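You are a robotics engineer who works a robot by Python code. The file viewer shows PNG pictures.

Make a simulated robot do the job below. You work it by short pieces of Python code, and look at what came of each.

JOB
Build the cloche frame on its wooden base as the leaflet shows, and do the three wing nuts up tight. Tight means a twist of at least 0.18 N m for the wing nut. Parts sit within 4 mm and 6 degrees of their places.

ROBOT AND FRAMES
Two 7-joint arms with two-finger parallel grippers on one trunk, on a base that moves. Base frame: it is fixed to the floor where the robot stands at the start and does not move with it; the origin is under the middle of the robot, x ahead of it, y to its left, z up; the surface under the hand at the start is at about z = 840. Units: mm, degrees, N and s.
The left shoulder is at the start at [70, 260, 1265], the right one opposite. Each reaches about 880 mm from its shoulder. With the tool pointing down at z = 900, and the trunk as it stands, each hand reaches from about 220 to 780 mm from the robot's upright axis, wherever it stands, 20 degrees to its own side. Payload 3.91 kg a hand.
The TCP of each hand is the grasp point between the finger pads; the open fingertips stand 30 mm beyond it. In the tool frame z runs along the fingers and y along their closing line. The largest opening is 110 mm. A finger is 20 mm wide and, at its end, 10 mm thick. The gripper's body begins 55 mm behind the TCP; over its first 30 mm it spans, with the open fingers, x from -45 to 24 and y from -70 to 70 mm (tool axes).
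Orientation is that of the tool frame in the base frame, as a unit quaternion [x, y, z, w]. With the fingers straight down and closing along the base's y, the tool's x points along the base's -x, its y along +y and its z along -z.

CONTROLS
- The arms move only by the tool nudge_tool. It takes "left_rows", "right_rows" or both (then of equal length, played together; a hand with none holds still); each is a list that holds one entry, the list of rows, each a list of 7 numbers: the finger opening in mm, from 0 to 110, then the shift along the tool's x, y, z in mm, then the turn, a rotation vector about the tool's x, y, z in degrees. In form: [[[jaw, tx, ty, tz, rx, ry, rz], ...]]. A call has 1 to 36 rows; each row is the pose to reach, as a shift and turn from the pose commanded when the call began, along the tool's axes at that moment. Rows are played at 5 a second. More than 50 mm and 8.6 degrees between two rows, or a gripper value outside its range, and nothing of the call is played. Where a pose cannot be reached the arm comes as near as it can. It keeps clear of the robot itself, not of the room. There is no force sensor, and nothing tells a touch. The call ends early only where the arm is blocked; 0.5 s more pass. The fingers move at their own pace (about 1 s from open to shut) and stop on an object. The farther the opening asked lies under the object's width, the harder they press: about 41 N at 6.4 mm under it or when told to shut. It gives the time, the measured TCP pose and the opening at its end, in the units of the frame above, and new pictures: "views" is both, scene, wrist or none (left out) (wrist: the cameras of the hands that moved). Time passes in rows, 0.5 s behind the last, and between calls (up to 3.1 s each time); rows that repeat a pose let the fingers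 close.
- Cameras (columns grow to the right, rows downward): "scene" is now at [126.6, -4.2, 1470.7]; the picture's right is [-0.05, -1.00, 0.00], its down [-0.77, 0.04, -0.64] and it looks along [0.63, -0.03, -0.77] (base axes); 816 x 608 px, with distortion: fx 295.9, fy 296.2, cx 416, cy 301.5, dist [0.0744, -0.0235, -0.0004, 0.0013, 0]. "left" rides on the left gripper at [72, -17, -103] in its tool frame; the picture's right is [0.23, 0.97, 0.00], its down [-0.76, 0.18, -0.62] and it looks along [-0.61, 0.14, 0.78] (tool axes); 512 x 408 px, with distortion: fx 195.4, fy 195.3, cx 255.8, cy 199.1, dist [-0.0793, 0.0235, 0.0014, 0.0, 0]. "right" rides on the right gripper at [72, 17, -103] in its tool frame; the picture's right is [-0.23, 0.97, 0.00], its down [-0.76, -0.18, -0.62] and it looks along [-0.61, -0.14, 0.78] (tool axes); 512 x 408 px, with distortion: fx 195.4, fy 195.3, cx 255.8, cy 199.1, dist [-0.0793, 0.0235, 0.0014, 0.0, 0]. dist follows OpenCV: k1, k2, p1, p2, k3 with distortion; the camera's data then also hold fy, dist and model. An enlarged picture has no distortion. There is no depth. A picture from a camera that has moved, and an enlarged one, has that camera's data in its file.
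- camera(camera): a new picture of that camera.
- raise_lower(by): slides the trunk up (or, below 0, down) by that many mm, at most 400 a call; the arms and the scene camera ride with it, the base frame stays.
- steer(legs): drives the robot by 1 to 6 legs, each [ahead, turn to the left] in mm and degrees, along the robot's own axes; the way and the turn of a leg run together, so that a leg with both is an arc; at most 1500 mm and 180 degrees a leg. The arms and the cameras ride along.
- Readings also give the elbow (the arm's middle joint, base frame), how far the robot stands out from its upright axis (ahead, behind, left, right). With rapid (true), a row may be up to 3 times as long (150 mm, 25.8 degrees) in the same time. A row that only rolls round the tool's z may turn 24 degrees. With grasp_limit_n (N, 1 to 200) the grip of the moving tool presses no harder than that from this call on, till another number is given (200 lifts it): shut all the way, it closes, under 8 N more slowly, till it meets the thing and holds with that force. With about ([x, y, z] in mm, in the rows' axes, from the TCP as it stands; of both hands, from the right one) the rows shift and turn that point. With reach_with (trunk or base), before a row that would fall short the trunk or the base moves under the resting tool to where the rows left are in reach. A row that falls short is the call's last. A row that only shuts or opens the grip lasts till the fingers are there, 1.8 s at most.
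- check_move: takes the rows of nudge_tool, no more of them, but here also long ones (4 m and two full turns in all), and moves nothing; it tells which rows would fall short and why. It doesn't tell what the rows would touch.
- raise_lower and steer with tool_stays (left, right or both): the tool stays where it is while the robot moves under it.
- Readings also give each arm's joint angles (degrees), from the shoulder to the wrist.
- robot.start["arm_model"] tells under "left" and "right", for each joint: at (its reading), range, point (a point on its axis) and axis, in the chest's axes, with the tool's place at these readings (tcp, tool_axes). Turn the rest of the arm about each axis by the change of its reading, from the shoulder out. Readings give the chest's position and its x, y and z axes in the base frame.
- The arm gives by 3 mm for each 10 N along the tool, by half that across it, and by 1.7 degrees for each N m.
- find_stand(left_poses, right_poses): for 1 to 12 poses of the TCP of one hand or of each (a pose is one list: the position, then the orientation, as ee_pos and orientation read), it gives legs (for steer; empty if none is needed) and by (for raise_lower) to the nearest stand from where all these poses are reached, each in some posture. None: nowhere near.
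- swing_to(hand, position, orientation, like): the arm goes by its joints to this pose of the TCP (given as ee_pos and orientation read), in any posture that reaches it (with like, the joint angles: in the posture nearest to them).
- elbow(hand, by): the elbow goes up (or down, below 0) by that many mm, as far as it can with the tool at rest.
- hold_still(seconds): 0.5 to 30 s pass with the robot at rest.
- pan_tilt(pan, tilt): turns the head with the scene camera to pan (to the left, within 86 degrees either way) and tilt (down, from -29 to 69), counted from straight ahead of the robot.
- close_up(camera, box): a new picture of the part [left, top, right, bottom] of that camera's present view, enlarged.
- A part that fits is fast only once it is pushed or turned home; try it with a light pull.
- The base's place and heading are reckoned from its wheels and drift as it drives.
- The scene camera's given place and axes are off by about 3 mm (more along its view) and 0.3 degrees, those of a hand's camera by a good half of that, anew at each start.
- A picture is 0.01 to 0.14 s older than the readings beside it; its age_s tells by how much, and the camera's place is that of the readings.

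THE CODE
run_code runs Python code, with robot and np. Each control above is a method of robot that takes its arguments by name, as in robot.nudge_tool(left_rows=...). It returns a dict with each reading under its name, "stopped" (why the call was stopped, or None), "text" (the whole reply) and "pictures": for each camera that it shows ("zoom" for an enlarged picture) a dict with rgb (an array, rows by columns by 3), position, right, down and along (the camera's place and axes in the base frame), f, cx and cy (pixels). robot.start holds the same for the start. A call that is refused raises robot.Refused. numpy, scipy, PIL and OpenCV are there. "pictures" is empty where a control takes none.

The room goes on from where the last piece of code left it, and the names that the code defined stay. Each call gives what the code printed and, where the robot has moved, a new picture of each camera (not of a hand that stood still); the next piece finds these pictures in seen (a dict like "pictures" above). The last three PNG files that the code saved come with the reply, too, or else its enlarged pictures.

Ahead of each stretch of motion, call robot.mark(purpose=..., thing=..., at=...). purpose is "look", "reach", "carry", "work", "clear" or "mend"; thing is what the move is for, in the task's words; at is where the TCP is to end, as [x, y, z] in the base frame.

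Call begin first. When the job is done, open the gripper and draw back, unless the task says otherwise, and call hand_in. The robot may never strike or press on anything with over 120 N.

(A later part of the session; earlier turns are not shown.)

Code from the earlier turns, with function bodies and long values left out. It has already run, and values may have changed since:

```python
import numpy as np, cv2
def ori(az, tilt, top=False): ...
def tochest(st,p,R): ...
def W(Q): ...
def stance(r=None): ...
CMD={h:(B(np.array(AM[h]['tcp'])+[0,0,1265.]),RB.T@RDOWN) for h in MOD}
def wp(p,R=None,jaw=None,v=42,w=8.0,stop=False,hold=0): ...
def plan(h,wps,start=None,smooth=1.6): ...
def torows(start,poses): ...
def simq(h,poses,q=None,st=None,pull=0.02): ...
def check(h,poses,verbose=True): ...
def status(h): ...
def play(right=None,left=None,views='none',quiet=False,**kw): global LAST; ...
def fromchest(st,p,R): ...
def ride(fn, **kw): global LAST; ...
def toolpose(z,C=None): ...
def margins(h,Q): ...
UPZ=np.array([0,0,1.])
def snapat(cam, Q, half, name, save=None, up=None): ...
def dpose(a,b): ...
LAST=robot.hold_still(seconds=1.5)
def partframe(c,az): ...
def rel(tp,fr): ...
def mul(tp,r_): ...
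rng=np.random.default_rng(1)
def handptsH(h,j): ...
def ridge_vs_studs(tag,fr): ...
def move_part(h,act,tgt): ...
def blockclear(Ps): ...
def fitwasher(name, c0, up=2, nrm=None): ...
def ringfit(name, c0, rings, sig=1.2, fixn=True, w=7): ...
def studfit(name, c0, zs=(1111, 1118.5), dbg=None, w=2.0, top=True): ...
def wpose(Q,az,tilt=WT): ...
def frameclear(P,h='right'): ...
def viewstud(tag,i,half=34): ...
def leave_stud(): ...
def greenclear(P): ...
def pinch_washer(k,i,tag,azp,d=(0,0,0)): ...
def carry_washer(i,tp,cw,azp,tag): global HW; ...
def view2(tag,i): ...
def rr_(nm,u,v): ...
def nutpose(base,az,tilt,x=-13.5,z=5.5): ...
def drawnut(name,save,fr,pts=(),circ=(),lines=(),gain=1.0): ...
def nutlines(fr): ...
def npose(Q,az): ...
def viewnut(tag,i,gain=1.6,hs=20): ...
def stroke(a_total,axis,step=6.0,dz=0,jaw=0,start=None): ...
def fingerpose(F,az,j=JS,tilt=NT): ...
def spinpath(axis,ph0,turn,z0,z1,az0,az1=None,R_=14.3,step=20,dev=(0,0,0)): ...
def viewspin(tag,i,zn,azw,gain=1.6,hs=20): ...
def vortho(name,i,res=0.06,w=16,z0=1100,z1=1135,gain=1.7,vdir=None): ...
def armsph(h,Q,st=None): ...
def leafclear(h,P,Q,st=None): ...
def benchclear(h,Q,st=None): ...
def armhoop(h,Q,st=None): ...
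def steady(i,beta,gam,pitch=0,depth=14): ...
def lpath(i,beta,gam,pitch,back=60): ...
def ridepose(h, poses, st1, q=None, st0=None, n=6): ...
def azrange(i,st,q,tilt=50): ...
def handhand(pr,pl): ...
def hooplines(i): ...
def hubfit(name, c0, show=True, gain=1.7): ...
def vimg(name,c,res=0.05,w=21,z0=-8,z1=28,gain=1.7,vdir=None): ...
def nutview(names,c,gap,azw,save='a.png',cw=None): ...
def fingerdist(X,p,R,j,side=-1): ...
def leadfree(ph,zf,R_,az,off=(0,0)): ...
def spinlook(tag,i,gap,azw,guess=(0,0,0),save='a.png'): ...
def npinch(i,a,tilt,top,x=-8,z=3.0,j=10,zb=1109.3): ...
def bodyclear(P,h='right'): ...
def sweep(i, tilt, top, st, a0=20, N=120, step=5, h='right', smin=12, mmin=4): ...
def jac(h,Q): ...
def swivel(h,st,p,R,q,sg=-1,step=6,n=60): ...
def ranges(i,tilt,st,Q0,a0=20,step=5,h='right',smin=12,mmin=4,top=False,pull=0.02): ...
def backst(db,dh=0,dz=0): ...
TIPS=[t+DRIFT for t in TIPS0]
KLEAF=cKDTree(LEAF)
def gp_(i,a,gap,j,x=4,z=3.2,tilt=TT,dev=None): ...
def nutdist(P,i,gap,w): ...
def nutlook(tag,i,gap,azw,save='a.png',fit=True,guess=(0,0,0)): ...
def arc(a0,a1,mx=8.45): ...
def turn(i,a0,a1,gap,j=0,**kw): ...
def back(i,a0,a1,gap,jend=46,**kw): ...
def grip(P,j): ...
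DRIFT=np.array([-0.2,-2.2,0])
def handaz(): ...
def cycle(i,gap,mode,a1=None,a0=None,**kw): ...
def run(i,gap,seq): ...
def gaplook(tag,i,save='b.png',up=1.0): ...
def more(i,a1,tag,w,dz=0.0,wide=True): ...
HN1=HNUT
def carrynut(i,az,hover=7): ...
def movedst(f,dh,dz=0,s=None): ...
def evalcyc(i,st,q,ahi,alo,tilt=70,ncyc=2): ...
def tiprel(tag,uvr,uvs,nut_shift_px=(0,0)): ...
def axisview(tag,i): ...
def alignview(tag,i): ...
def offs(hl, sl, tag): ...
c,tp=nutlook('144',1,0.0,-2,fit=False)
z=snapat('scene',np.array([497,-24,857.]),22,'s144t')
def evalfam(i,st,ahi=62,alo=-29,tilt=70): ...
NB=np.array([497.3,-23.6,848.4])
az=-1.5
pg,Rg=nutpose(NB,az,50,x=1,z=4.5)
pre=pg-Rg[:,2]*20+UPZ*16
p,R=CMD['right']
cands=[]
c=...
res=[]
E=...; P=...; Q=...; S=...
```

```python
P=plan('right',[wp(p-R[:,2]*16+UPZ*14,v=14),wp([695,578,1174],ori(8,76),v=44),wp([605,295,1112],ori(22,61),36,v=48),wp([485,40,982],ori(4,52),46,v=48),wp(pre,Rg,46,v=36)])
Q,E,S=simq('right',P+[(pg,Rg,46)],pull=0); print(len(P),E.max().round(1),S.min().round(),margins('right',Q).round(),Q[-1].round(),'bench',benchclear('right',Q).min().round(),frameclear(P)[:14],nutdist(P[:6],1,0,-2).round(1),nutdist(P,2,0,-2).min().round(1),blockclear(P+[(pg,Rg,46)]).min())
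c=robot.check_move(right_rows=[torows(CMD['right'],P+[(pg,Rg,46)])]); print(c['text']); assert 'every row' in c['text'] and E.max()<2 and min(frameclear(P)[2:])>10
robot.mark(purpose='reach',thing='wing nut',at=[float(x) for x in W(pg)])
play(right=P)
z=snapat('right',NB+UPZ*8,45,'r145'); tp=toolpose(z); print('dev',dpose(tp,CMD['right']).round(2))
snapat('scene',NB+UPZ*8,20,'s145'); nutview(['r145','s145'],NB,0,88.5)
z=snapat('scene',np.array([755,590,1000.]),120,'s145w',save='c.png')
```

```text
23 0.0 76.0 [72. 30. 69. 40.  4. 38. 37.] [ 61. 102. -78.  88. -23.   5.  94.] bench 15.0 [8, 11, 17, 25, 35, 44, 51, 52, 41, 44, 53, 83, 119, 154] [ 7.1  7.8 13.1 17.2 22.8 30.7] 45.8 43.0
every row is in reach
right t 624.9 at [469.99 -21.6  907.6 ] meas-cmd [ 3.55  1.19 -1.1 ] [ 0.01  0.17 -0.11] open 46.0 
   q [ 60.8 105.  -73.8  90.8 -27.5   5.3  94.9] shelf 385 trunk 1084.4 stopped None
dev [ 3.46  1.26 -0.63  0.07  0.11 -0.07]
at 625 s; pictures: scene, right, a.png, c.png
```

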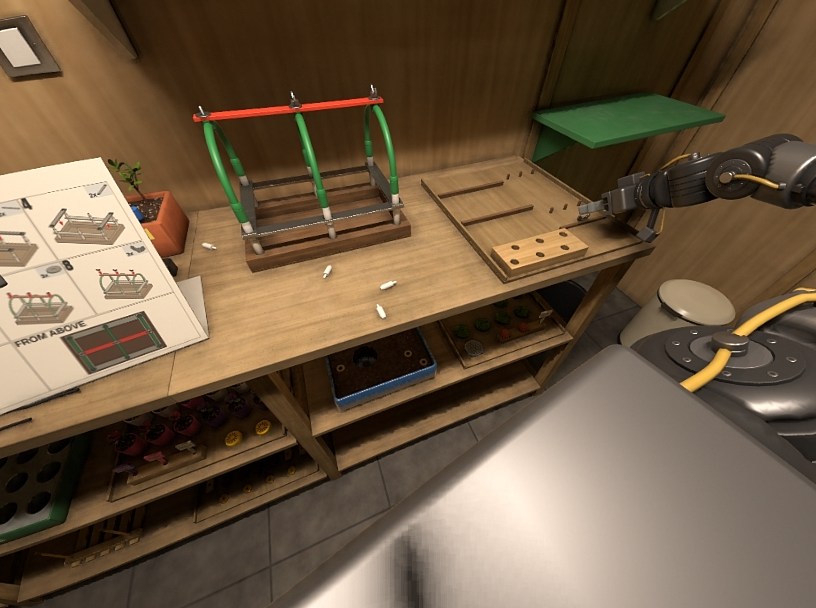

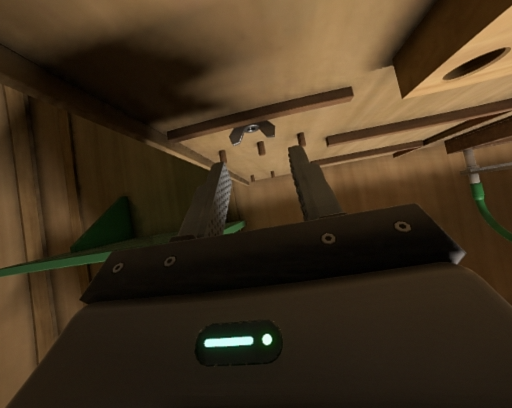

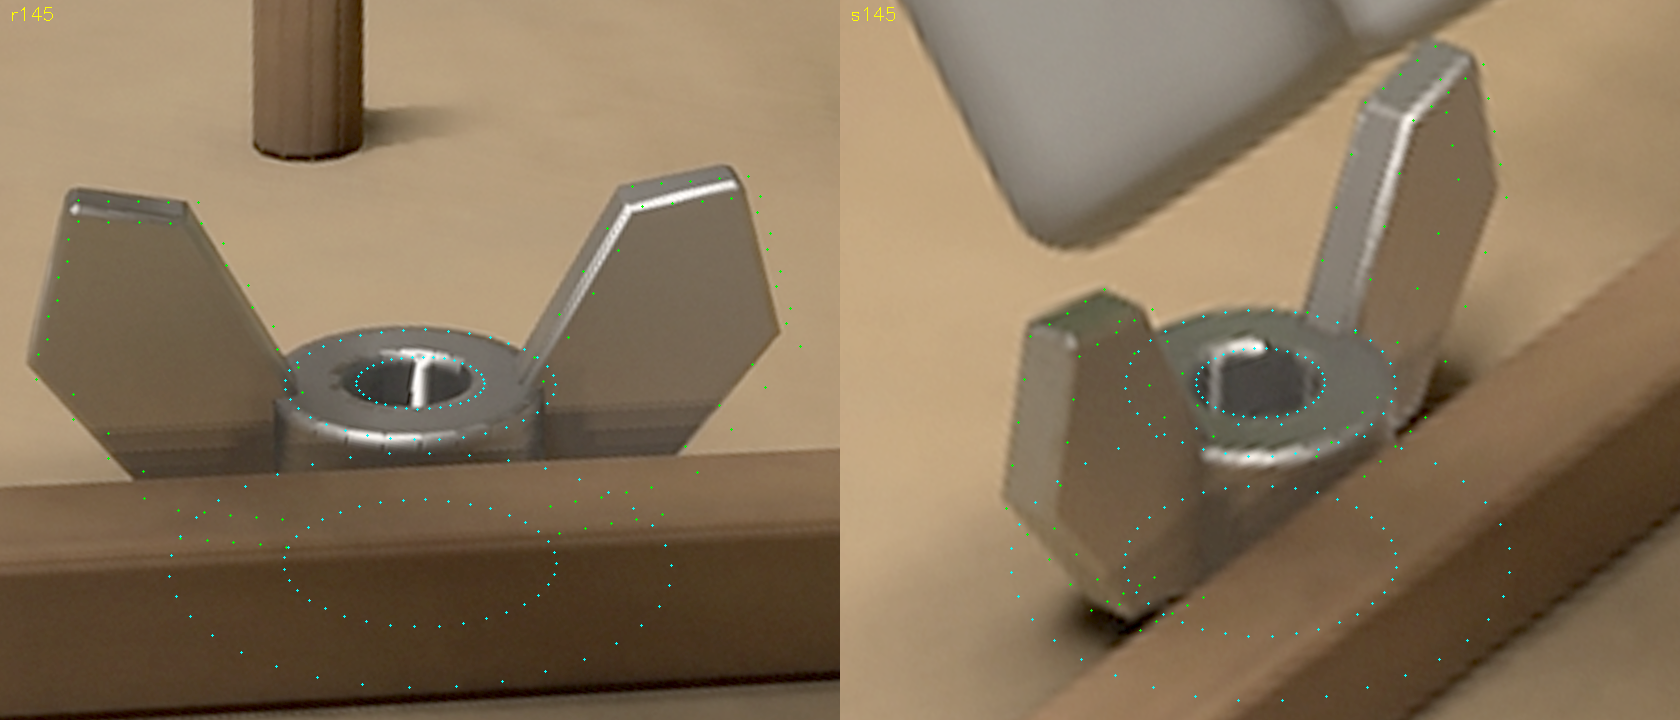

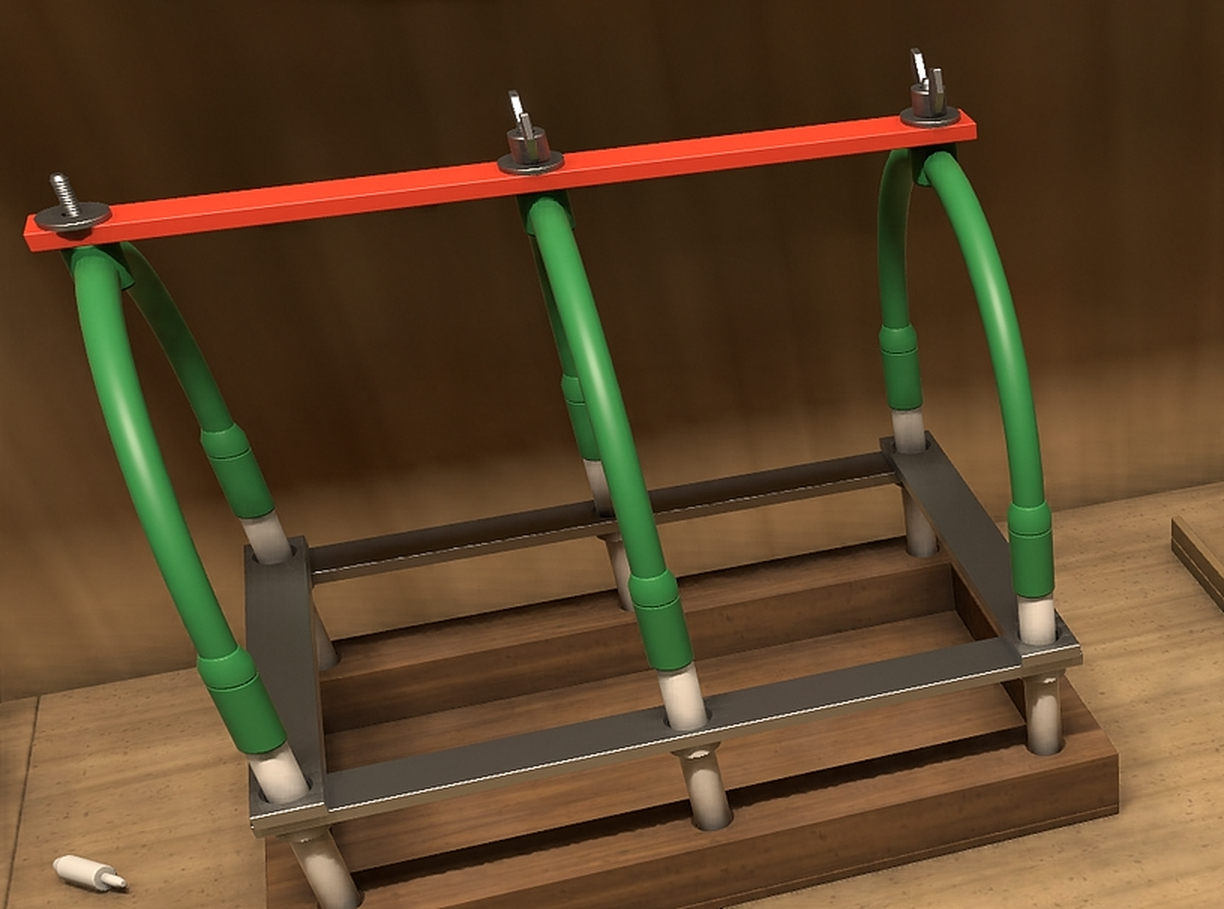

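```python
NB=np.array([497.4,-23.1,848.5]); az=-1.5
pg,Rg=nutpose(NB,az,50,x=0.8,z=4.3); d=np.array([2.6,1.3,-0.6])
P=plan('right',[wp(pg-d-Rg[:,2]*5+UPZ*6,Rg,46,v=14),wp(pg-d,Rg,46,v=6)])
play(right=P)
z=snapat('right',NB+UPZ*8,45,'r146'); tp=toolpose(z); print('apex',(tp[0]+tp[1]@[10,0,30]-NB).round(2),'dev',dpose(tp,CMD['right']).round(2))
snapat('scene',NB+UPZ*8,20,'s146'); nutview(['r146','s146'],NB,0,88.5)
```

```text
right t 626.2 at [479.84 -22.36 880.7 ] meas-cmd [0.79 1.63 0.36] [ 0.01  0.17 -0.11] open 46.0 
   q [ 59.8 102.3 -77.5  88.3 -23.    5.   94.6] shelf 394 trunk 1084.5 stopped None
apex [-0.61  0.02  5.03] dev [ 1.27  1.34  0.18  0.04  0.16 -0.04]
at 626 s; pictures: scene, right, a.png
```

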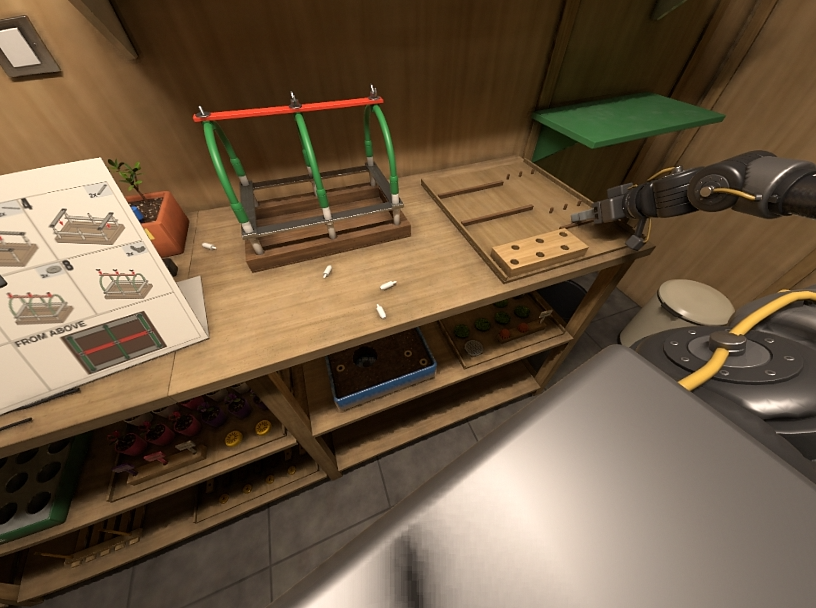

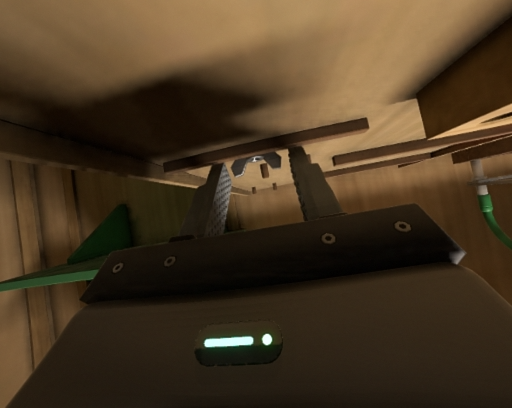

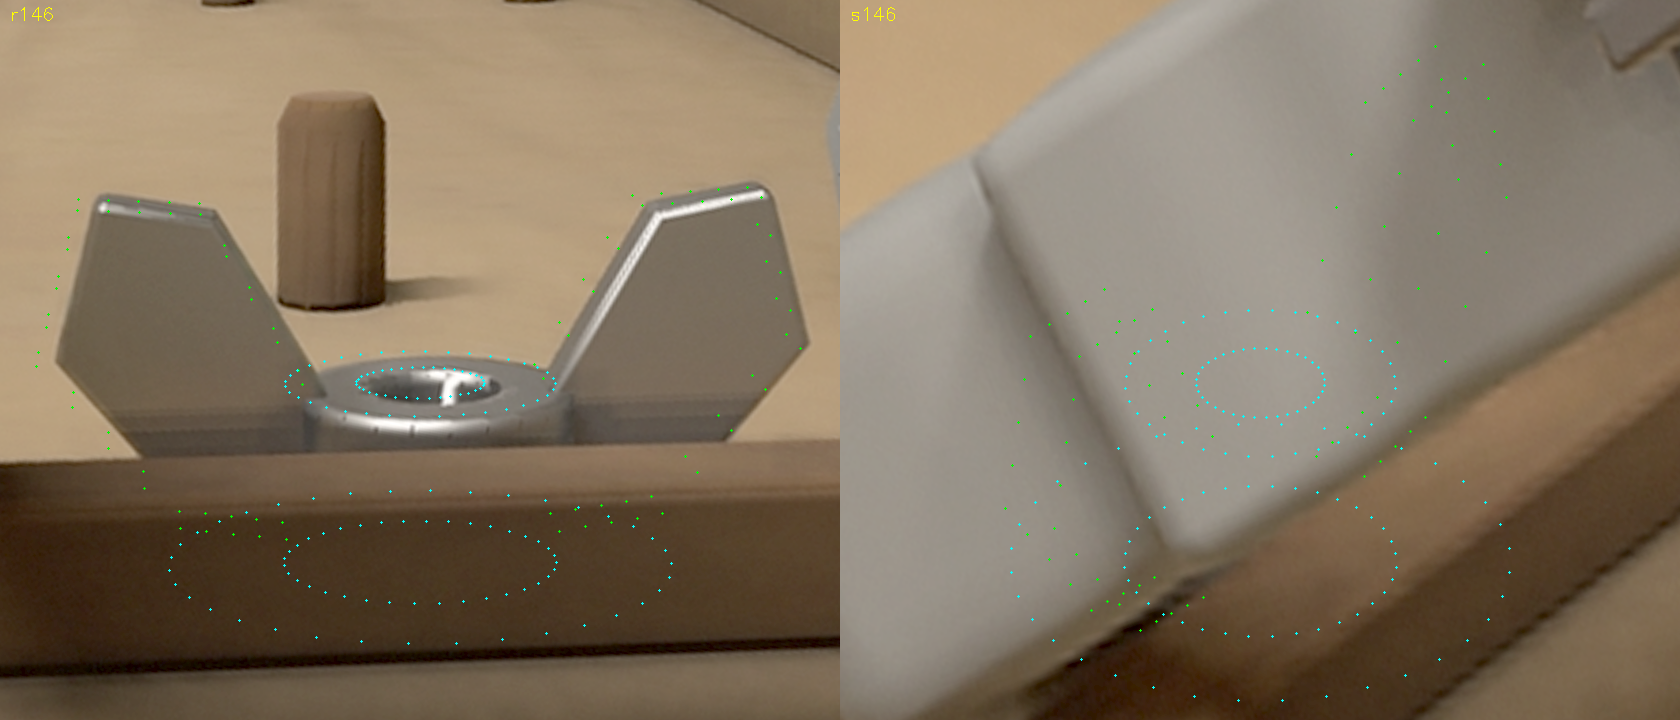

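```python
p,R=CMD['right']; P=[(p+[1.4,-0.7,-0.7],R,42)]; play(right=P+grip(P,0))
z=snapat('right',NB+UPZ*8,45,'r147'); tp=toolpose(z); print('apex',(tp[0]+tp[1]@[10,0,30]-NB).round(2),'dev',dpose(tp,CMD['right']).round(2))
h=rel(tp,partframe(NB,-1.5)); HNUT=(h[0]*[1,0,1],HN1[1]); print(h[0].round(2))
fr=mul(tp,HNUT); nutview(['r147'],fr[0],0,88.5)
p,R=CMD['right']; s1=stance(); st=movedst(0,12)
PC=plan('right',[wp(p+UPZ*28+[1.5,0,0],v=20),wp([480,60,1030],ori(10,50),v=48),wp([590,450,1170],ori(24,50),v=48)])
Q,E,S=simq('right',PC,pull=0); print(len(PC),E.max(),S.min(),margins('right',Q).round(),Q[-1].round(),frameclear(PC)[-6:],blockclear(PC).min())
e=fromchest(st,*tochest(s1,*PC[-1][:2])); print('after the turn',e[0].round(),frameclear([(*fromchest(movedst(0,t),*tochest(s1,*PC[-1][:2])),36) for t in(0,4,8,12)]))
pt,Rt=npose(TIPS[0]+UPZ*7,40); P2=plan('right',[wp(pt+[-22,-22,2],Rt,v=40),wp(pt,Rt,v=14)],start=e)
St=stroke(-62,TIPS[0],step=7.5,start=npose(TIPS[0]-UPZ*8,40))
Q2,E2,S2=simq('right',P2+[(*npose(TIPS[0]-UPZ*8,40),0)]+St,Q[-1],st,pull=0); print(len(P2),E2.round(1),S2.round(),Q2[len(P2)].round(),Q2[-1].round(),frameclear(P2))
```

```text
right t 627.2 at [481.68 -22.39 880.6 ] meas-cmd [1.23 2.3  0.96] [0.07 0.18 0.04] open 36.2 
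   q [ 59.8 102.1 -77.4  87.8 -22.9   5.2  94.5] shelf 393 trunk 1084.5 stopped None
apex [ 1.03 -0.82  5.25] dev [ 1.46  1.17  1.07  0.07  0.06 -0.03]
[14.69  0.79 32.57]
15 0.005858311660294066 101.94147455202041 [ 55.  43.  70.  37.   0. 107.  47.] [115.  49. -72.  97. -84.  -8. 125.] [169, 136, 113, 101, 93, 94] 48.0
after the turn [ 619.  594. 1170.] [92, 96, 95, 74]
8 [0. 0. 0. 0. 0. 0. 0. 0. 0. 0. 0. 0. 0. 0. 0. 0. 0. 0. 0.] [67. 52. 32. 24. 26. 18. 10.  6. 10. 18. 26. 35. 40. 43. 44. 44. 42. 39. 36.] [106.  21. -63.  43. -72. -17.  88.] [109.  -8. -47.   2. -44. -74.  97.] [71, 65, 54, 35, 28, 20, 15, 14]
at 627 s; pictures: scene, right, a.png
```

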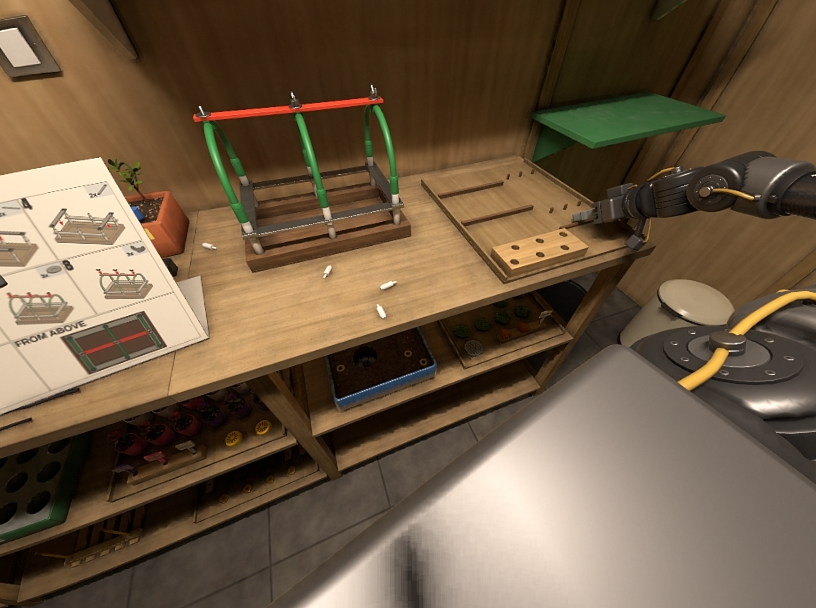

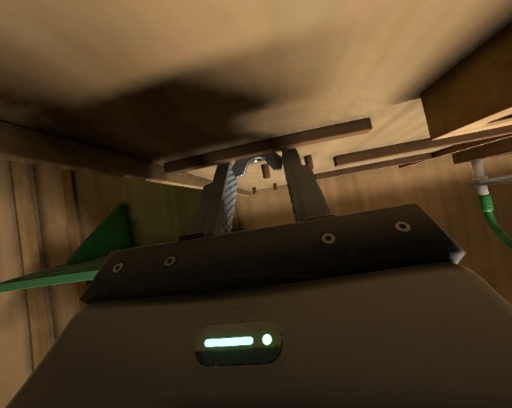

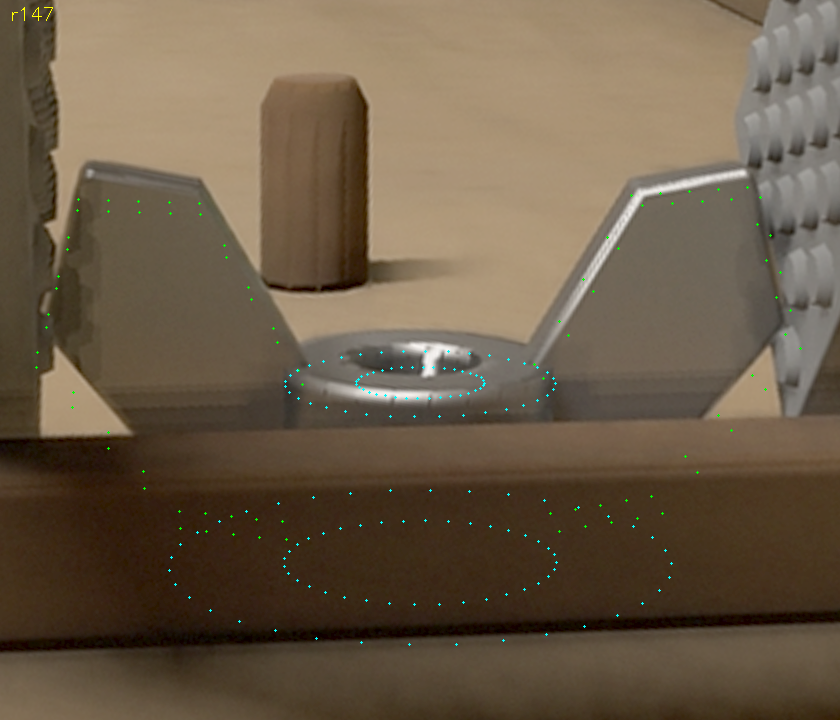

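```python
fr=mul(tp,HNUT); h=rel(tp,(fr[0]+UPZ*1.2,fr[1])); HNUT=(h[0]*[1,0,1],HN1[1]); print(HNUT[0])
p,R=CMD['right']; AZP=33
for dh,mid,amid in((10,[640,470,1172],26),(12,[640,470,1172],24),(14,[640,450,1172],22),(12,[660,500,1175],26)):
    st=movedst(0,dh)
    PC=plan('right',[wp(p+UPZ*28+[1.5,0,0],v=20),wp([500,60,1040],ori(12,50),v=48),wp(mid,ori(amid,50),v=48)])
    e=fromchest(st,*tochest(s1,*PC[-1][:2])); fc=frameclear([(*fromchest(movedst(0,t),*tochest(s1,*PC[-1][:2])),36) for t in np.linspace(0,dh,7)])
    pt,Rt=npose(TIPS[0]+UPZ*7,AZP); P2=plan('right',[wp(pt+[-22,-18,2],Rt,v=40),wp(pt,Rt,v=14)],start=e); St=stroke(-52,TIPS[0],step=7.5,start=npose(TIPS[0]-UPZ*8,AZP))
    T_=plan('right',[wp(*gp_(0,10,3.5,46,x=4,z=4,tilt=62)),wp(*gp_(0,36,3.5,46,x=7,z=3.5,tilt=69)),wp(*gp_(0,62,3.5,46,x=8))],start=St[-1][:2])
    C=[gp_(0,a,2,46,x=8) for a in np.tile(np.r_[arc(62,-29),arc(-29,62)],4)]
    for pull in(0,.03):
        Q,E,S=simq('right',PC,pull=pull); Q2,E2,S2=simq('right',P2+[(*npose(TIPS[0]-UPZ*8,AZP),0)]+St+T_,Q[-1],st,pull=pull); Q3,E3,S3=simq('right',C,Q2[-1],st,pull=pull)
        print(dh,pull,'carry E%.1f'%E.max(),margins('right',Q)[4].round(),Q[-1].round(),e[0].round(),min(fc),'| place E%.1f S%.0f'%(E2.max(),S2.min()),margins('right',Q2).round()[[1,3,4,6]],'| cyc E%.1f S%.0f'%(E3.max(),S3.min()),margins('right',Q3).round()[[1,3,4,6]],Q3[-14].round(),'leaf %.0f bench %.0f'%(leafclear('right',C,Q3,st).min(),benchclear('right',Q3,st).min()))
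    print(robot.check_move(right_rows=[torows(CMD['right'],PC)])['text'])
```

```text
[13.78  0.   31.8 ]
10 0 carry E0.0 0.0 [109.  42. -65.  82. -84. -12. 113.] [ 662.  598. 1172.] 55 | place E240.6 S-23 [ 5.  0.  0. 47.] | cyc E292.5 S-21 [0. 0. 9. 0.] [ 115.  -17. -147.   31.  -74.   -3.  172.] leaf -1 bench 160
10 0.03 carry E0.0 2.0 [116.  43. -79.  84. -76.  -6. 116.] [ 662.  598. 1172.] 55 | place E0.0 S20 [15.  2.  9. 44.] | cyc E0.0 S42 [17. 22. 19. 49.] [ 99.  -4. -63.  29. -51. -85. 118.] leaf 11 bench 180
every row is in reach
12 0 carry E0.0 0.0 [110.  41. -66.  82. -84. -13. 116.] [ 664.  624. 1172.] 55 | place E245.1 S-22 [ 7.  0.  0. 36.] | cyc E293.3 S-24 [0. 0. 6. 0.] [ 111.  -17. -147.   18.  -76.   -4.  171.] leaf -4 bench 161
12 0.03 carry E0.0 2.0 [117.  43. -80.  85. -76.  -7. 119.] [ 664.  624. 1172.] 55 | place E0.1 S20 [15.  3.  6. 39.] | cyc E0.0 S41 [19. 23. 12. 42.] [ 99.  -1. -61.  32. -58. -88. 123.] leaf 11 bench 178
every row is in reach
14 0 carry E0.0 0.0 [111.  43. -68.  83. -84. -13. 116.] [ 669.  631. 1172.] 53 | place E265.5 S-25 [ 6.  0.  0. 38.] | cyc E356.9 S-31 [0. 0. 5. 5.] [ 108.  -17. -145.   10.  -77.   -6.  165.] leaf -18 bench 138
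14 0.03 carry E0.0 1.0 [118.  45. -81.  85. -76.  -7. 119.] [ 669.  631. 1172.] 53 | place E0.0 S20 [17.  0.  2. 34.] | cyc E0.0 S40 [22. 25.  6. 36.] [ 98.   2. -58.  36. -64. -91. 127.] leaf 11 bench 170
every row is in reach
12 0 carry E0.0 0.0 [108.  36. -63.  75. -84. -15. 110.] [ 677.  658. 1175.] 53 | place E218.5 S-20 [ 7.  0.  0. 36.] | cyc E313.9 S-24 [0. 0. 6. 0.] [ 111.  -17. -147.   18.  -76.   -4.  171.] leaf -21 bench 115
12 0.03 carry E0.0 2.0 [116.  38. -79.  77. -75.  -7. 115.] [ 677.  658. 1175.] 53 | place E0.1 S20 [15.  3.  6. 39.] | cyc E0.0 S41 [19. 23. 12. 42.] [ 99.  -1. -61.  32. -58. -88. 123.] leaf 11 bench 178
every row is in reach
at 627 s; pictures: scene
```

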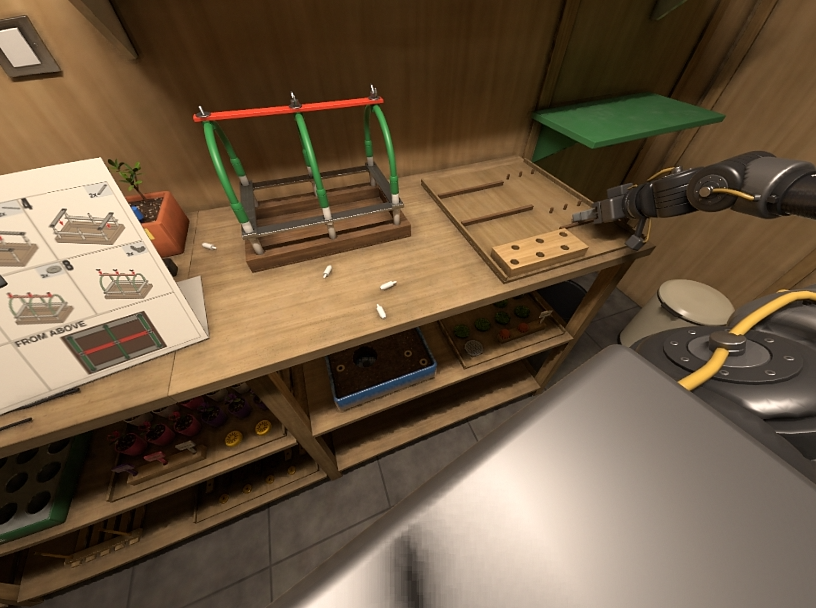

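```python
st=movedst(0,11); q=[99,20,-66,72,-60,-45,110]
for tilt in(70,67,64):
    out=[]
    for a in(-20,-24,-27,-30):
        P=[gp_(0,x,0.6,46,x=8,tilt=tilt) for x in arc(20,a)]; Q,E,S=simq('right',P,q,st); p_,R_,j=P[-1]
        hd_=KLEAF.query(handptsH('right',46)@R_.T+p_)[0].min(); sp=[round(float(KLEAF.query(c[-1])[0]-r)) for c,r in armsph('right',Q,st)]
        out.append('%d: hand %.0f arm %d(#%d) J4 %.0f'%(a,hd_,min(sp),np.argmin(sp),Q[-1][3]))
    print(tilt,out,[(a,round(bodyclear([gp_(0,a,0.6,46,x=8,tilt=tilt)])[0]),round(simq('right',[gp_(0,x,3.5,46,x=8,tilt=tilt) for x in arc(20,a)],q,st)[2][-1])) for a in(60,63,66)])
z=snapat('scene',np.array([621,878,1105.]),40,'s147l'); drawnut('s147l','a.png',None,[np.array([621.15,879.95,1105.38])+DRIFT],[],gain=1);
z=snapat('left',np.array([621,878,1105.]),50,'l147l'); drawnut('l147l','b.png',None,[np.array([621.15,879.95,1105.38])+DRIFT],[],gain=1);
```

```text
70 ['-20: hand 35 arm 31(#7) J4 38', '-24: hand 24 arm 22(#7) J4 32', '-27: hand 17 arm 16(#7) J4 26', '-30: hand 11 arm 9(#7) J4 21'] [(60, 19, 43), (63, 13, 38), (66, 9, 33)]
67 ['-20: hand 37 arm 31(#7) J4 32', '-24: hand 25 arm 22(#7) J4 25', '-27: hand 17 arm 15(#7) J4 20', '-30: hand 11 arm 9(#7) J4 15'] [(60, 23, 30), (63, 18, 25), (66, 13, 20)]
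64 ['-20: hand 39 arm 32(#7) J4 26', '-24: hand 27 arm 22(#7) J4 19', '-27: hand 18 arm 15(#7) J4 14', '-30: hand 10 arm 9(#7) J4 11'] [(60, 27, 18), (63, 22, 13), (66, 17, 7)]
at 627 s; pictures: a.png, b.png
```

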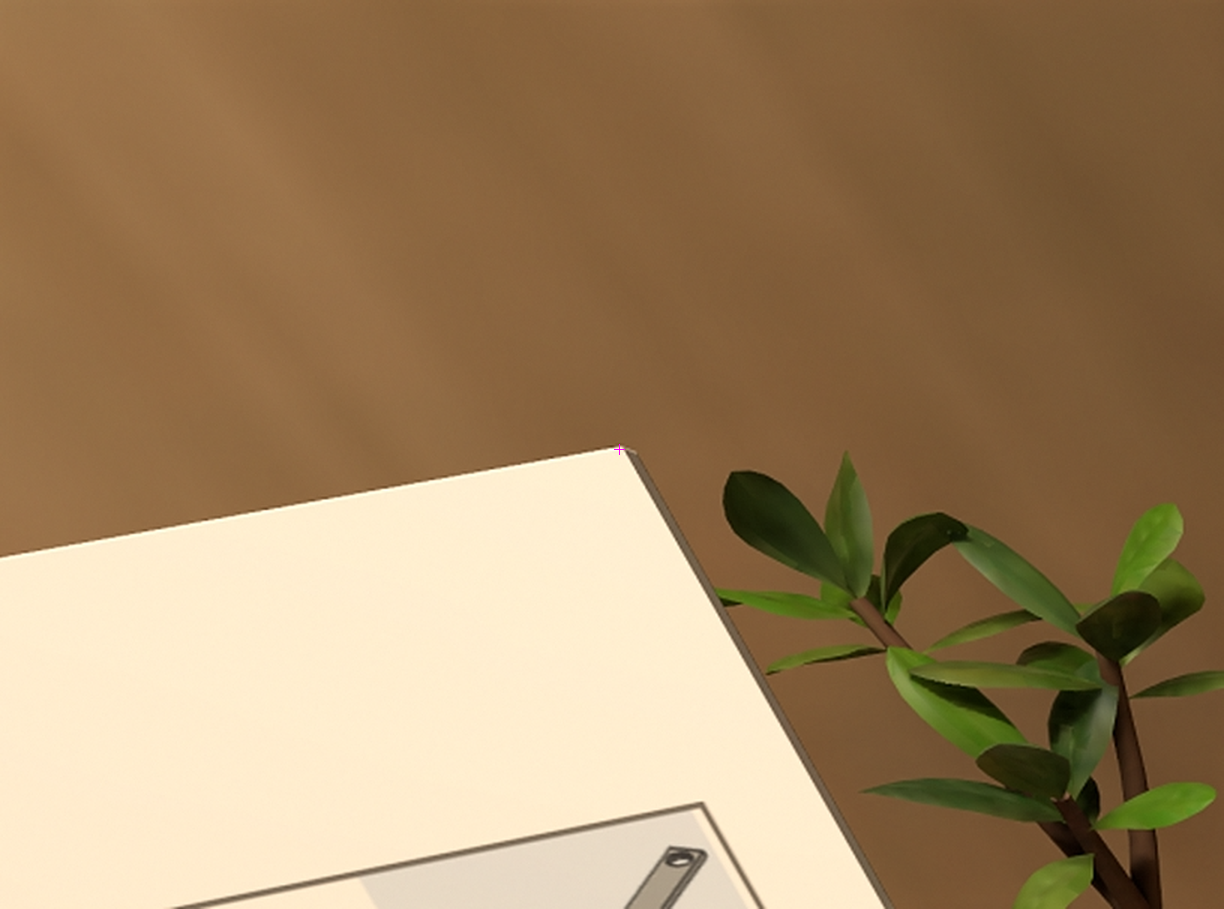

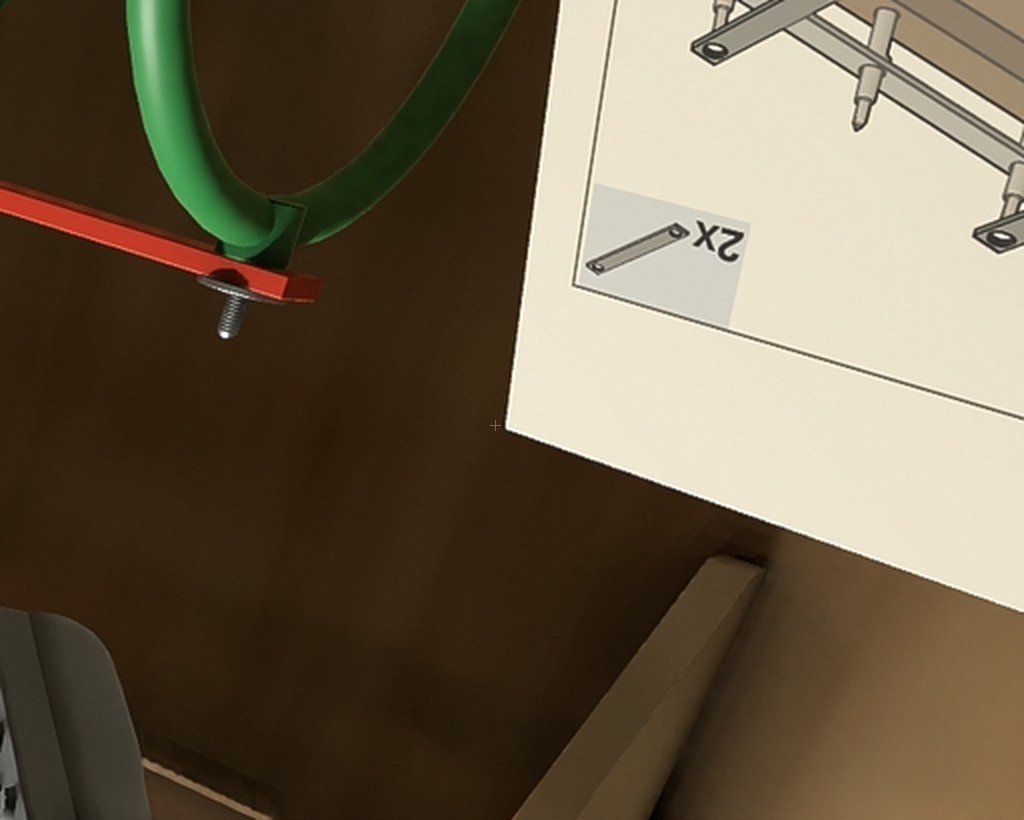

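```python
p,R=CMD['right']
PC=plan('right',[wp(p+UPZ*28+[1.5,0,0],v=20),wp([500,60,1040],ori(12,50),v=48),wp([640,470,1172],ori(25,50),v=48)])
print(robot.check_move(right_rows=[torows(CMD['right'],PC)])['text'])
robot.mark(purpose='carry',thing='wing nut',at=[float(x) for x in W(npose(TIPS[0]-UPZ*8,AZP)[0])])
play(right=PC); assert LAST['right_opening']>34
r=ride(robot.steer,legs=[[0,11]]); print(r['stopped'],stance()); status('right'); status('left')
z=snapat('right',TIPS[0],40,'r148'); tp=toolpose(z); drawnut('r148','a.png',None,[TIPS[0]],[(np.r_[TIPS[0][:2],1109.3],12.5)],gain=1.4)
snapat('scene',TIPS[0],18,'s148'); drawnut('s148','b.png',None,[TIPS[0]],[(np.r_[TIPS[0][:2],1109.3],12.5)],gain=1.4)
fr=mul(tp,HNUT); snapat('right',fr[0]+UPZ*8,40,'r148n'); nutview(['r148n'],fr[0],0,handaz()+90,save='c.png'); print(dpose(tp,CMD['right']))
```

```text
every row is in reach
right t 630.9 at [ 642.81  471.13 1172.1 ] meas-cmd [2.81 1.13 0.1 ] [ 0.11 -0.01 -0.01] open 36.2 
   q [119.1  43.2 -84.5  84.1 -72.9  -4.4 118.2] shelf 62 trunk 1084.7 stopped None
None (np.float64(-82.06479647036612), np.float64(659.4196078221191), np.float64(21.136441273196883), np.float64(1084.7))
right t 632.6 at [ 665.38  614.44 1171.8 ] meas-cmd [ 8.05 -5.58 -0.2 ] [-0.02  0.13 -0.04] open 36.2 
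   q [119.   43.3 -84.4  84.2 -73.   -4.4 118.2] shelf 37 trunk 1084.7 stopped None
left t 632.6 at [ 295.59 1014.28 1115.1 ] meas-cmd [ 9.13  0.64 -0.9 ] [ 0.05 -0.06 -0.14] open 30.1 
   q [ 91.5  70.9 -70.3 136.7 -26.7  -6.6 107. ] shelf 431 trunk 1084.7 stopped None
[ 8.82 -5.13 -0.32  0.08  0.14 -0.1 ]
at 633 s; pictures: scene, right, left, a.png, b.png, c.png
```

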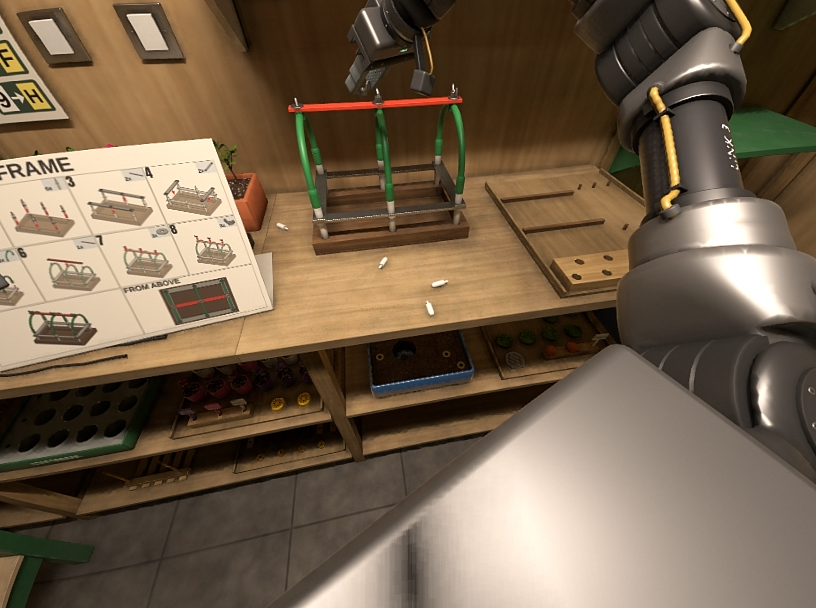

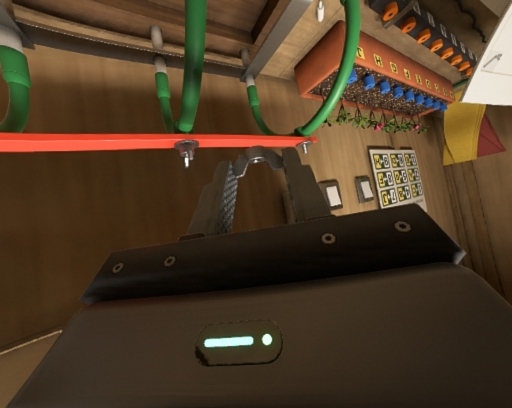

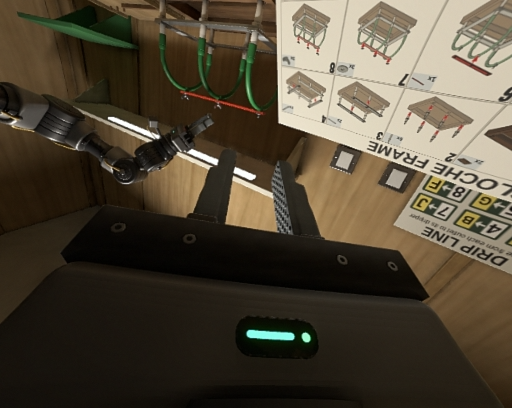

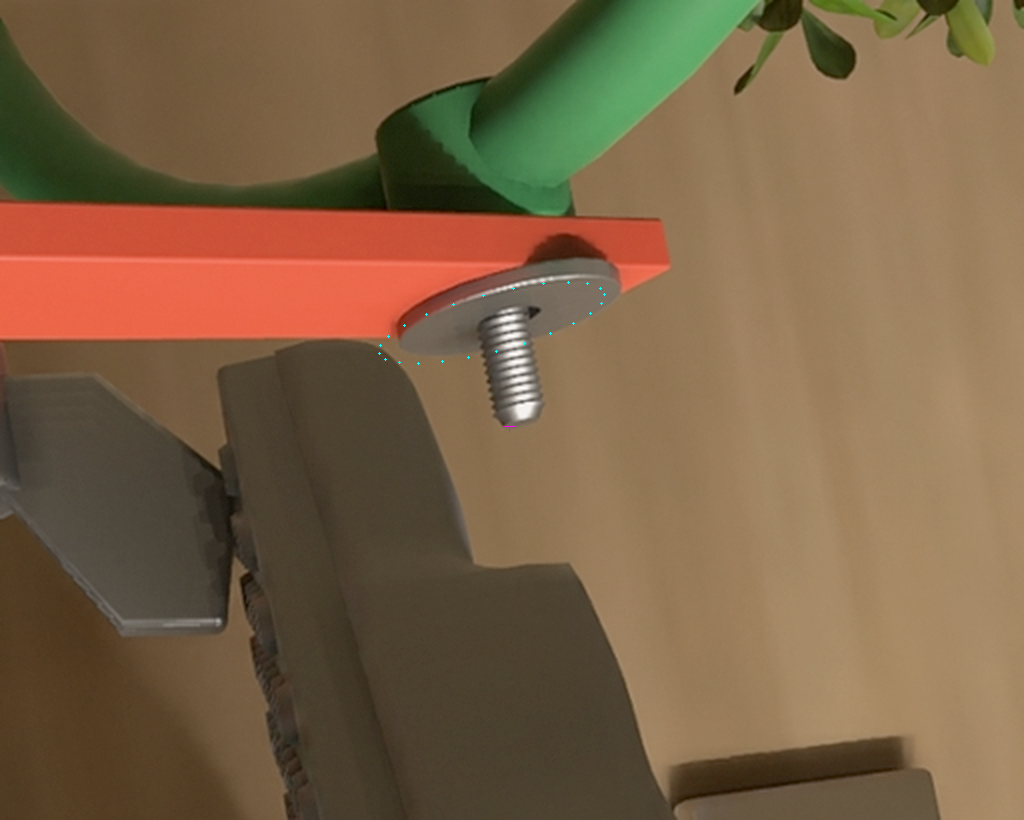

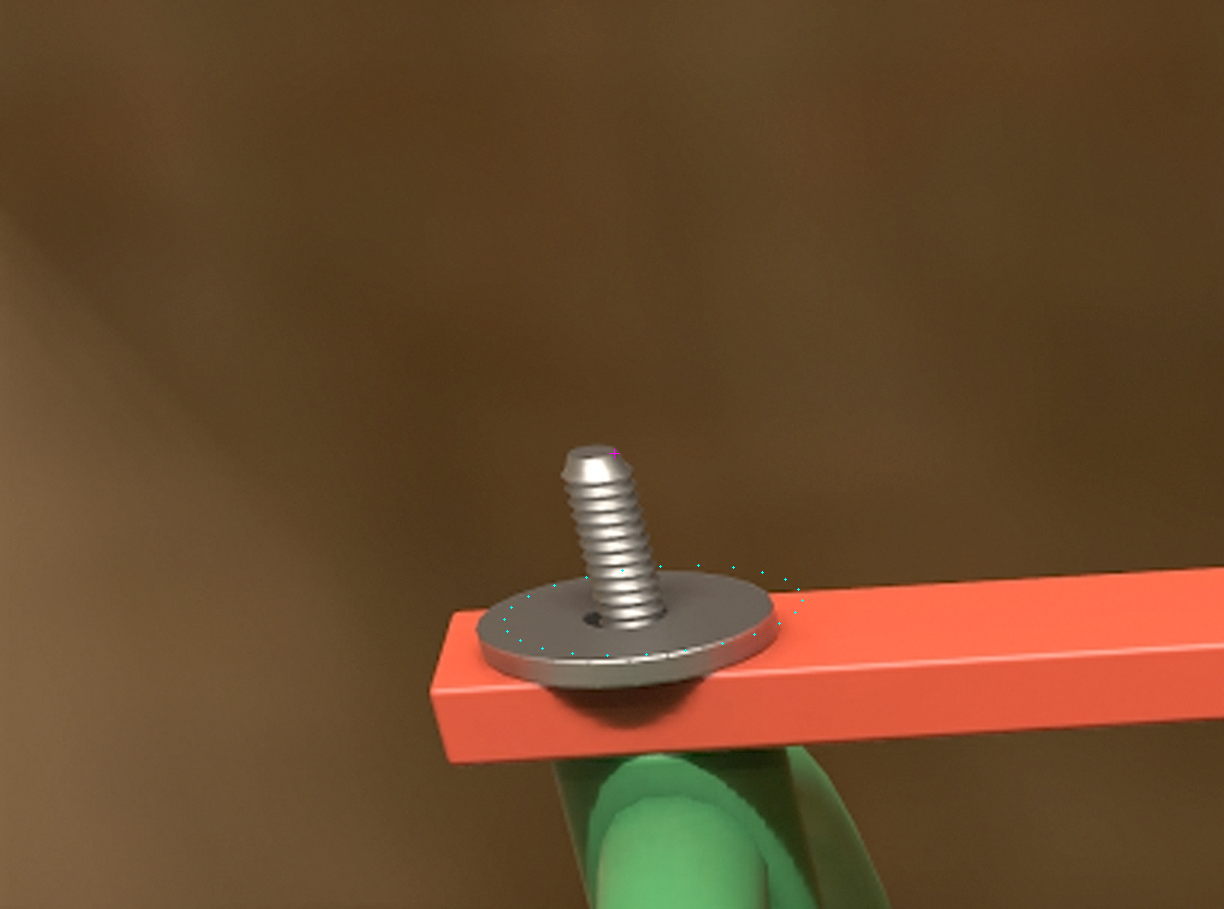

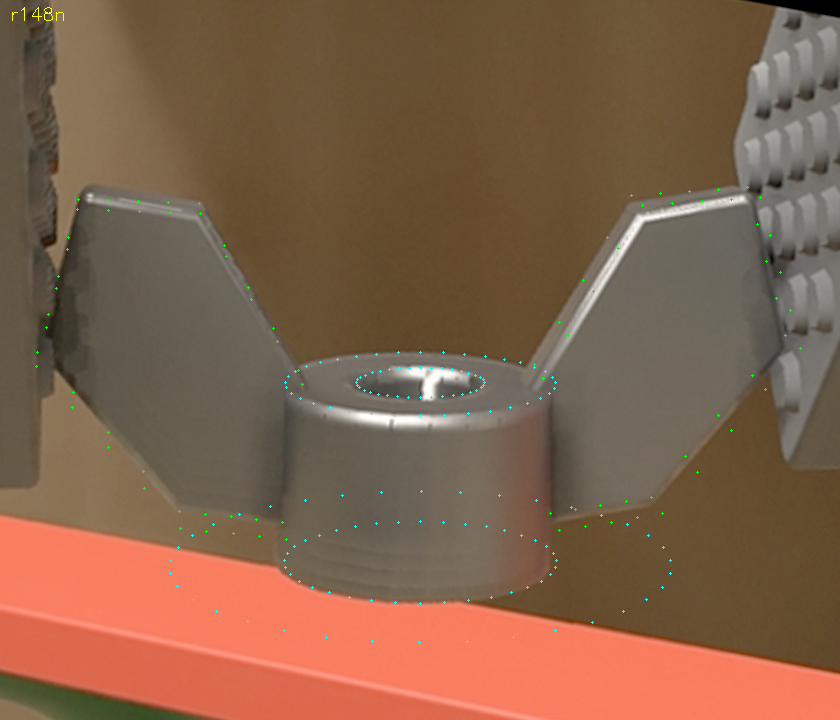

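```python
import inspect
status('right'); status('left')
print(tiprel('148',(520,421),(591,452)))
```

```text
right t 632.6 at [ 665.38  614.44 1171.8 ] meas-cmd [ 8.05 -5.58 -0.2 ] [-0.02  0.13 -0.04] open 36.2 
   q [119.   43.3 -84.4  84.2 -73.   -4.4 118.2] shelf 37 trunk 1084.7 stopped None
left t 632.6 at [ 295.59 1014.28 1115.1 ] meas-cmd [ 9.13  0.64 -0.9 ] [ 0.05 -0.06 -0.14] open 30.1 
   q [ 91.5  70.9 -70.3 136.7 -26.7  -6.6 107. ] shelf 431 trunk 1084.7 stopped None
(array([ 758.72,  751.26, 1120.46]), np.float64(1121.1044345308899))
at 633 s; pictures: none, as the robot has not moved
```

```python
CMD['right']=(CMD['right'][0]+np.array([7.05,-6.28,0]),CMD['right'][1])
CMD['left']=(CMD['left'][0]+np.array([9.1,0.6,0]),CMD['left'][1])
TIPS[0]=np.array([758.7,751.3,1121.])
AZP=33
ph,Rh=npose(TIPS[0]+UPZ*7,AZP+90); print(ph,Rh, np.degrees(np.arctan2(Rh[1,2],Rh[0,2])))
ph,Rh=npose(TIPS[0]+UPZ*7,AZP); print(ph,Rh, np.degrees(np.arctan2(Rh[1,2],Rh[0,2])))
print(mul(CMD['right'],HNUT))
```

```text
[ 767.15  738.3  1159.  ] [[ 0.35 -0.84 -0.42]
 [-0.54 -0.54  0.64]
 [-0.77  0.   -0.64]] 123.00000000000001
[ 745.7   742.85 1159.  ] [[-0.54 -0.54  0.64]
 [-0.35  0.84  0.42]
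 [-0.77  0.   -0.64]] 33.0
(array([ 676.87,  622.92, 1141.  ]), array([[ 0.81, -0.59, -0.  ],
       [ 0.59,  0.81,  0.  ],
       [-0.  , -0.  ,  1.  ]]))
at 633 s; pictures: none, as the robot has not moved
```

```python
DEV=np.array([1.0,0.7,0.8])
ph,Rh=npose(TIPS[0]+UPZ*8,AZP); ph=ph-DEV
p0,R0=CMD['right']
P1=plan('right',[wp(p0*0.25+ph*0.75+UPZ*6,Rh,0,v=30),wp(ph,Rh,0,v=14,stop=True)])
check('right',P1); Q,E,S=simq('right',P1); print(S.round(),frameclear(P1),margins('right',Q))
pe=ph-UPZ*16; ax=np.r_[TIPS[0][:2],0]-DEV*[1,1,0]
S1=stroke(-48,ax,start=(pe,Rh))
check('right',P1+[(pe,Rh,0)]+S1); Q,E,S=simq('right',P1+[(pe,Rh,0)]+S1); print(Q[len(P1):].round(),S.round(),frameclear(S1),margins('right',Q))
```

```text
right 8 rows | every row is in reach | sim err 0.0 shelf min 19 at 2 q [115.  19. -92.  48. -64.  -2. 109.]
[34. 25. 19. 20. 22. 23. 21. 21.] [58, 51, 41, 35, 30, 19, 15, 13] [ 50.93  41.57  55.43  45.59  11.63 109.5   53.86]
right 18 rows | every row is in reach | sim err 0.3 shelf min 19 at 2 q [110.  -7. -54.   5. -58. -64. 106.]
[[114.  20. -91.  51. -63.  -4. 110.]
 [114.  19. -91.  51. -64.  -7. 114.]
 [114.  17. -91.  50. -66. -11. 119.]
 [115.  15. -92.  48. -68. -14. 124.]
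 [115.  11. -93.  45. -71. -17. 128.]
 [115.   7. -94.  38. -73. -19. 132.]
 [115.   2. -96.  29. -75. -20. 133.]
 [114.  -8. -94.   6. -73. -21. 125.]
 [111.  -7. -64.   4. -65. -53. 111.]
 [110.  -7. -54.   5. -58. -64. 106.]] [34. 25. 19. 20. 22. 23. 21. 21. 26. 31. 38. 42. 44. 45. 46. 46. 45. 43.] [7, 7, 7, 7, 7, 7, 7, 7, 7] [50.93 14.52 51.45  2.08  9.26 50.92 38.59]
at 633 s; pictures: scene
```

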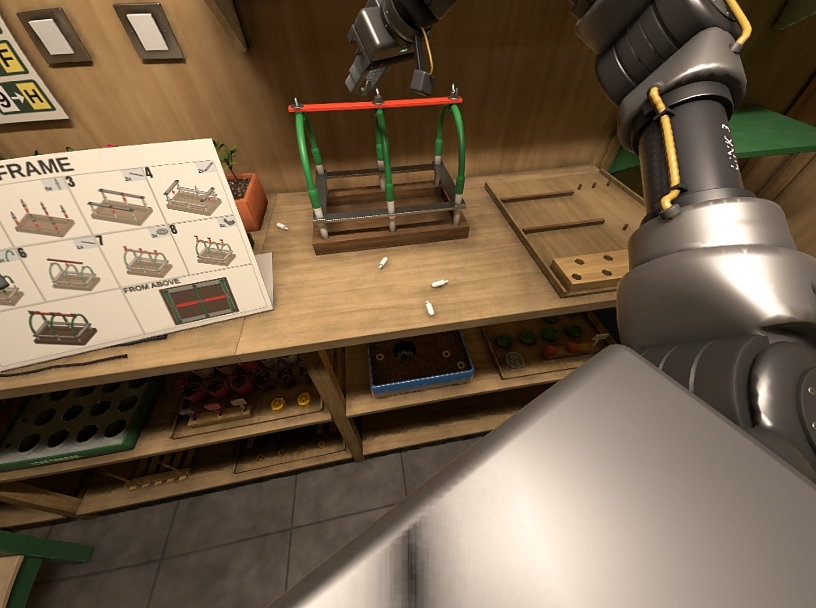

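```python
for dz,az in((0,33),(0,31),(-1,31),(1,31)):
    ph,Rh=npose(TIPS[0]+UPZ*7,az); ph=ph-DEV
    pm=p0*0.3+ph*0.7; pm[2]=ph[2]+dz+1
    P1=plan('right',[wp(pm,Rh,0,v=30),wp(ph,Rh,0,v=14,stop=True)])
    Q,E,S=simq('right',P1); print(dz,az,S.round(),frameclear(P1),Q[-1].round())
```

```text
0 33 [35. 29. 25. 27. 29. 30. 26. 23. 21.] [57, 51, 39, 29, 25, 23, 15, 13, 12] [115.  19. -92.  48. -63.  -2. 109.]
0 31 [35. 29. 26. 27. 29. 30. 27. 24. 23.] [57, 51, 39, 29, 25, 23, 15, 13, 12] [115.  18. -92.  48. -64.  -4. 111.]
-1 31 [35. 30. 27. 28. 30. 30. 28. 24. 23.] [57, 51, 38, 28, 24, 23, 14, 13, 12] [115.  18. -92.  48. -64.  -4. 111.]
1 31 [35. 29. 25. 26. 28. 29. 27. 24. 23.] [57, 51, 39, 30, 26, 23, 15, 13, 12] [115.  18. -92.  48. -64.  -4. 111.]
at 633 s; pictures: none, as the robot has not moved
```

```python
AZP=32
ph,Rh=npose(TIPS[0]+UPZ*6,AZP); ph=ph-DEV
pm=p0*0.3+ph*0.7; pm[2]=ph[2]+2
P1=plan('right',[wp(pm,Rh,0,v=30),wp(ph,Rh,0,v=14,stop=True)])
check('right',P1)
robot.mark(purpose='carry',thing='wing nut',at=[float(x) for x in W(ph)])
play(right=P1)
tp=viewnut('149',0)
```

```text
right 9 rows | every row is in reach | sim err 0.0 shelf min 23 at 8 q [115.  19. -92.  48. -64.  -3. 110.]
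right t 635.3 at [ 746.14  744.91 1158.2 ] meas-cmd [1.59 2.52 1.  ] [-0.14  0.34 -0.08] open 36.2 
   q [114.7  17.5 -89.9  45.6 -64.5  -3.9 108.3] shelf 21 trunk 1084.8 stopped None
nut-tip [0.8  1.98 6.19] az 32.0 dev [ 1.92  2.74  1.06 -0.09  0.24 -0.04]
at 635 s; pictures: scene, right, a.png, b.png
```

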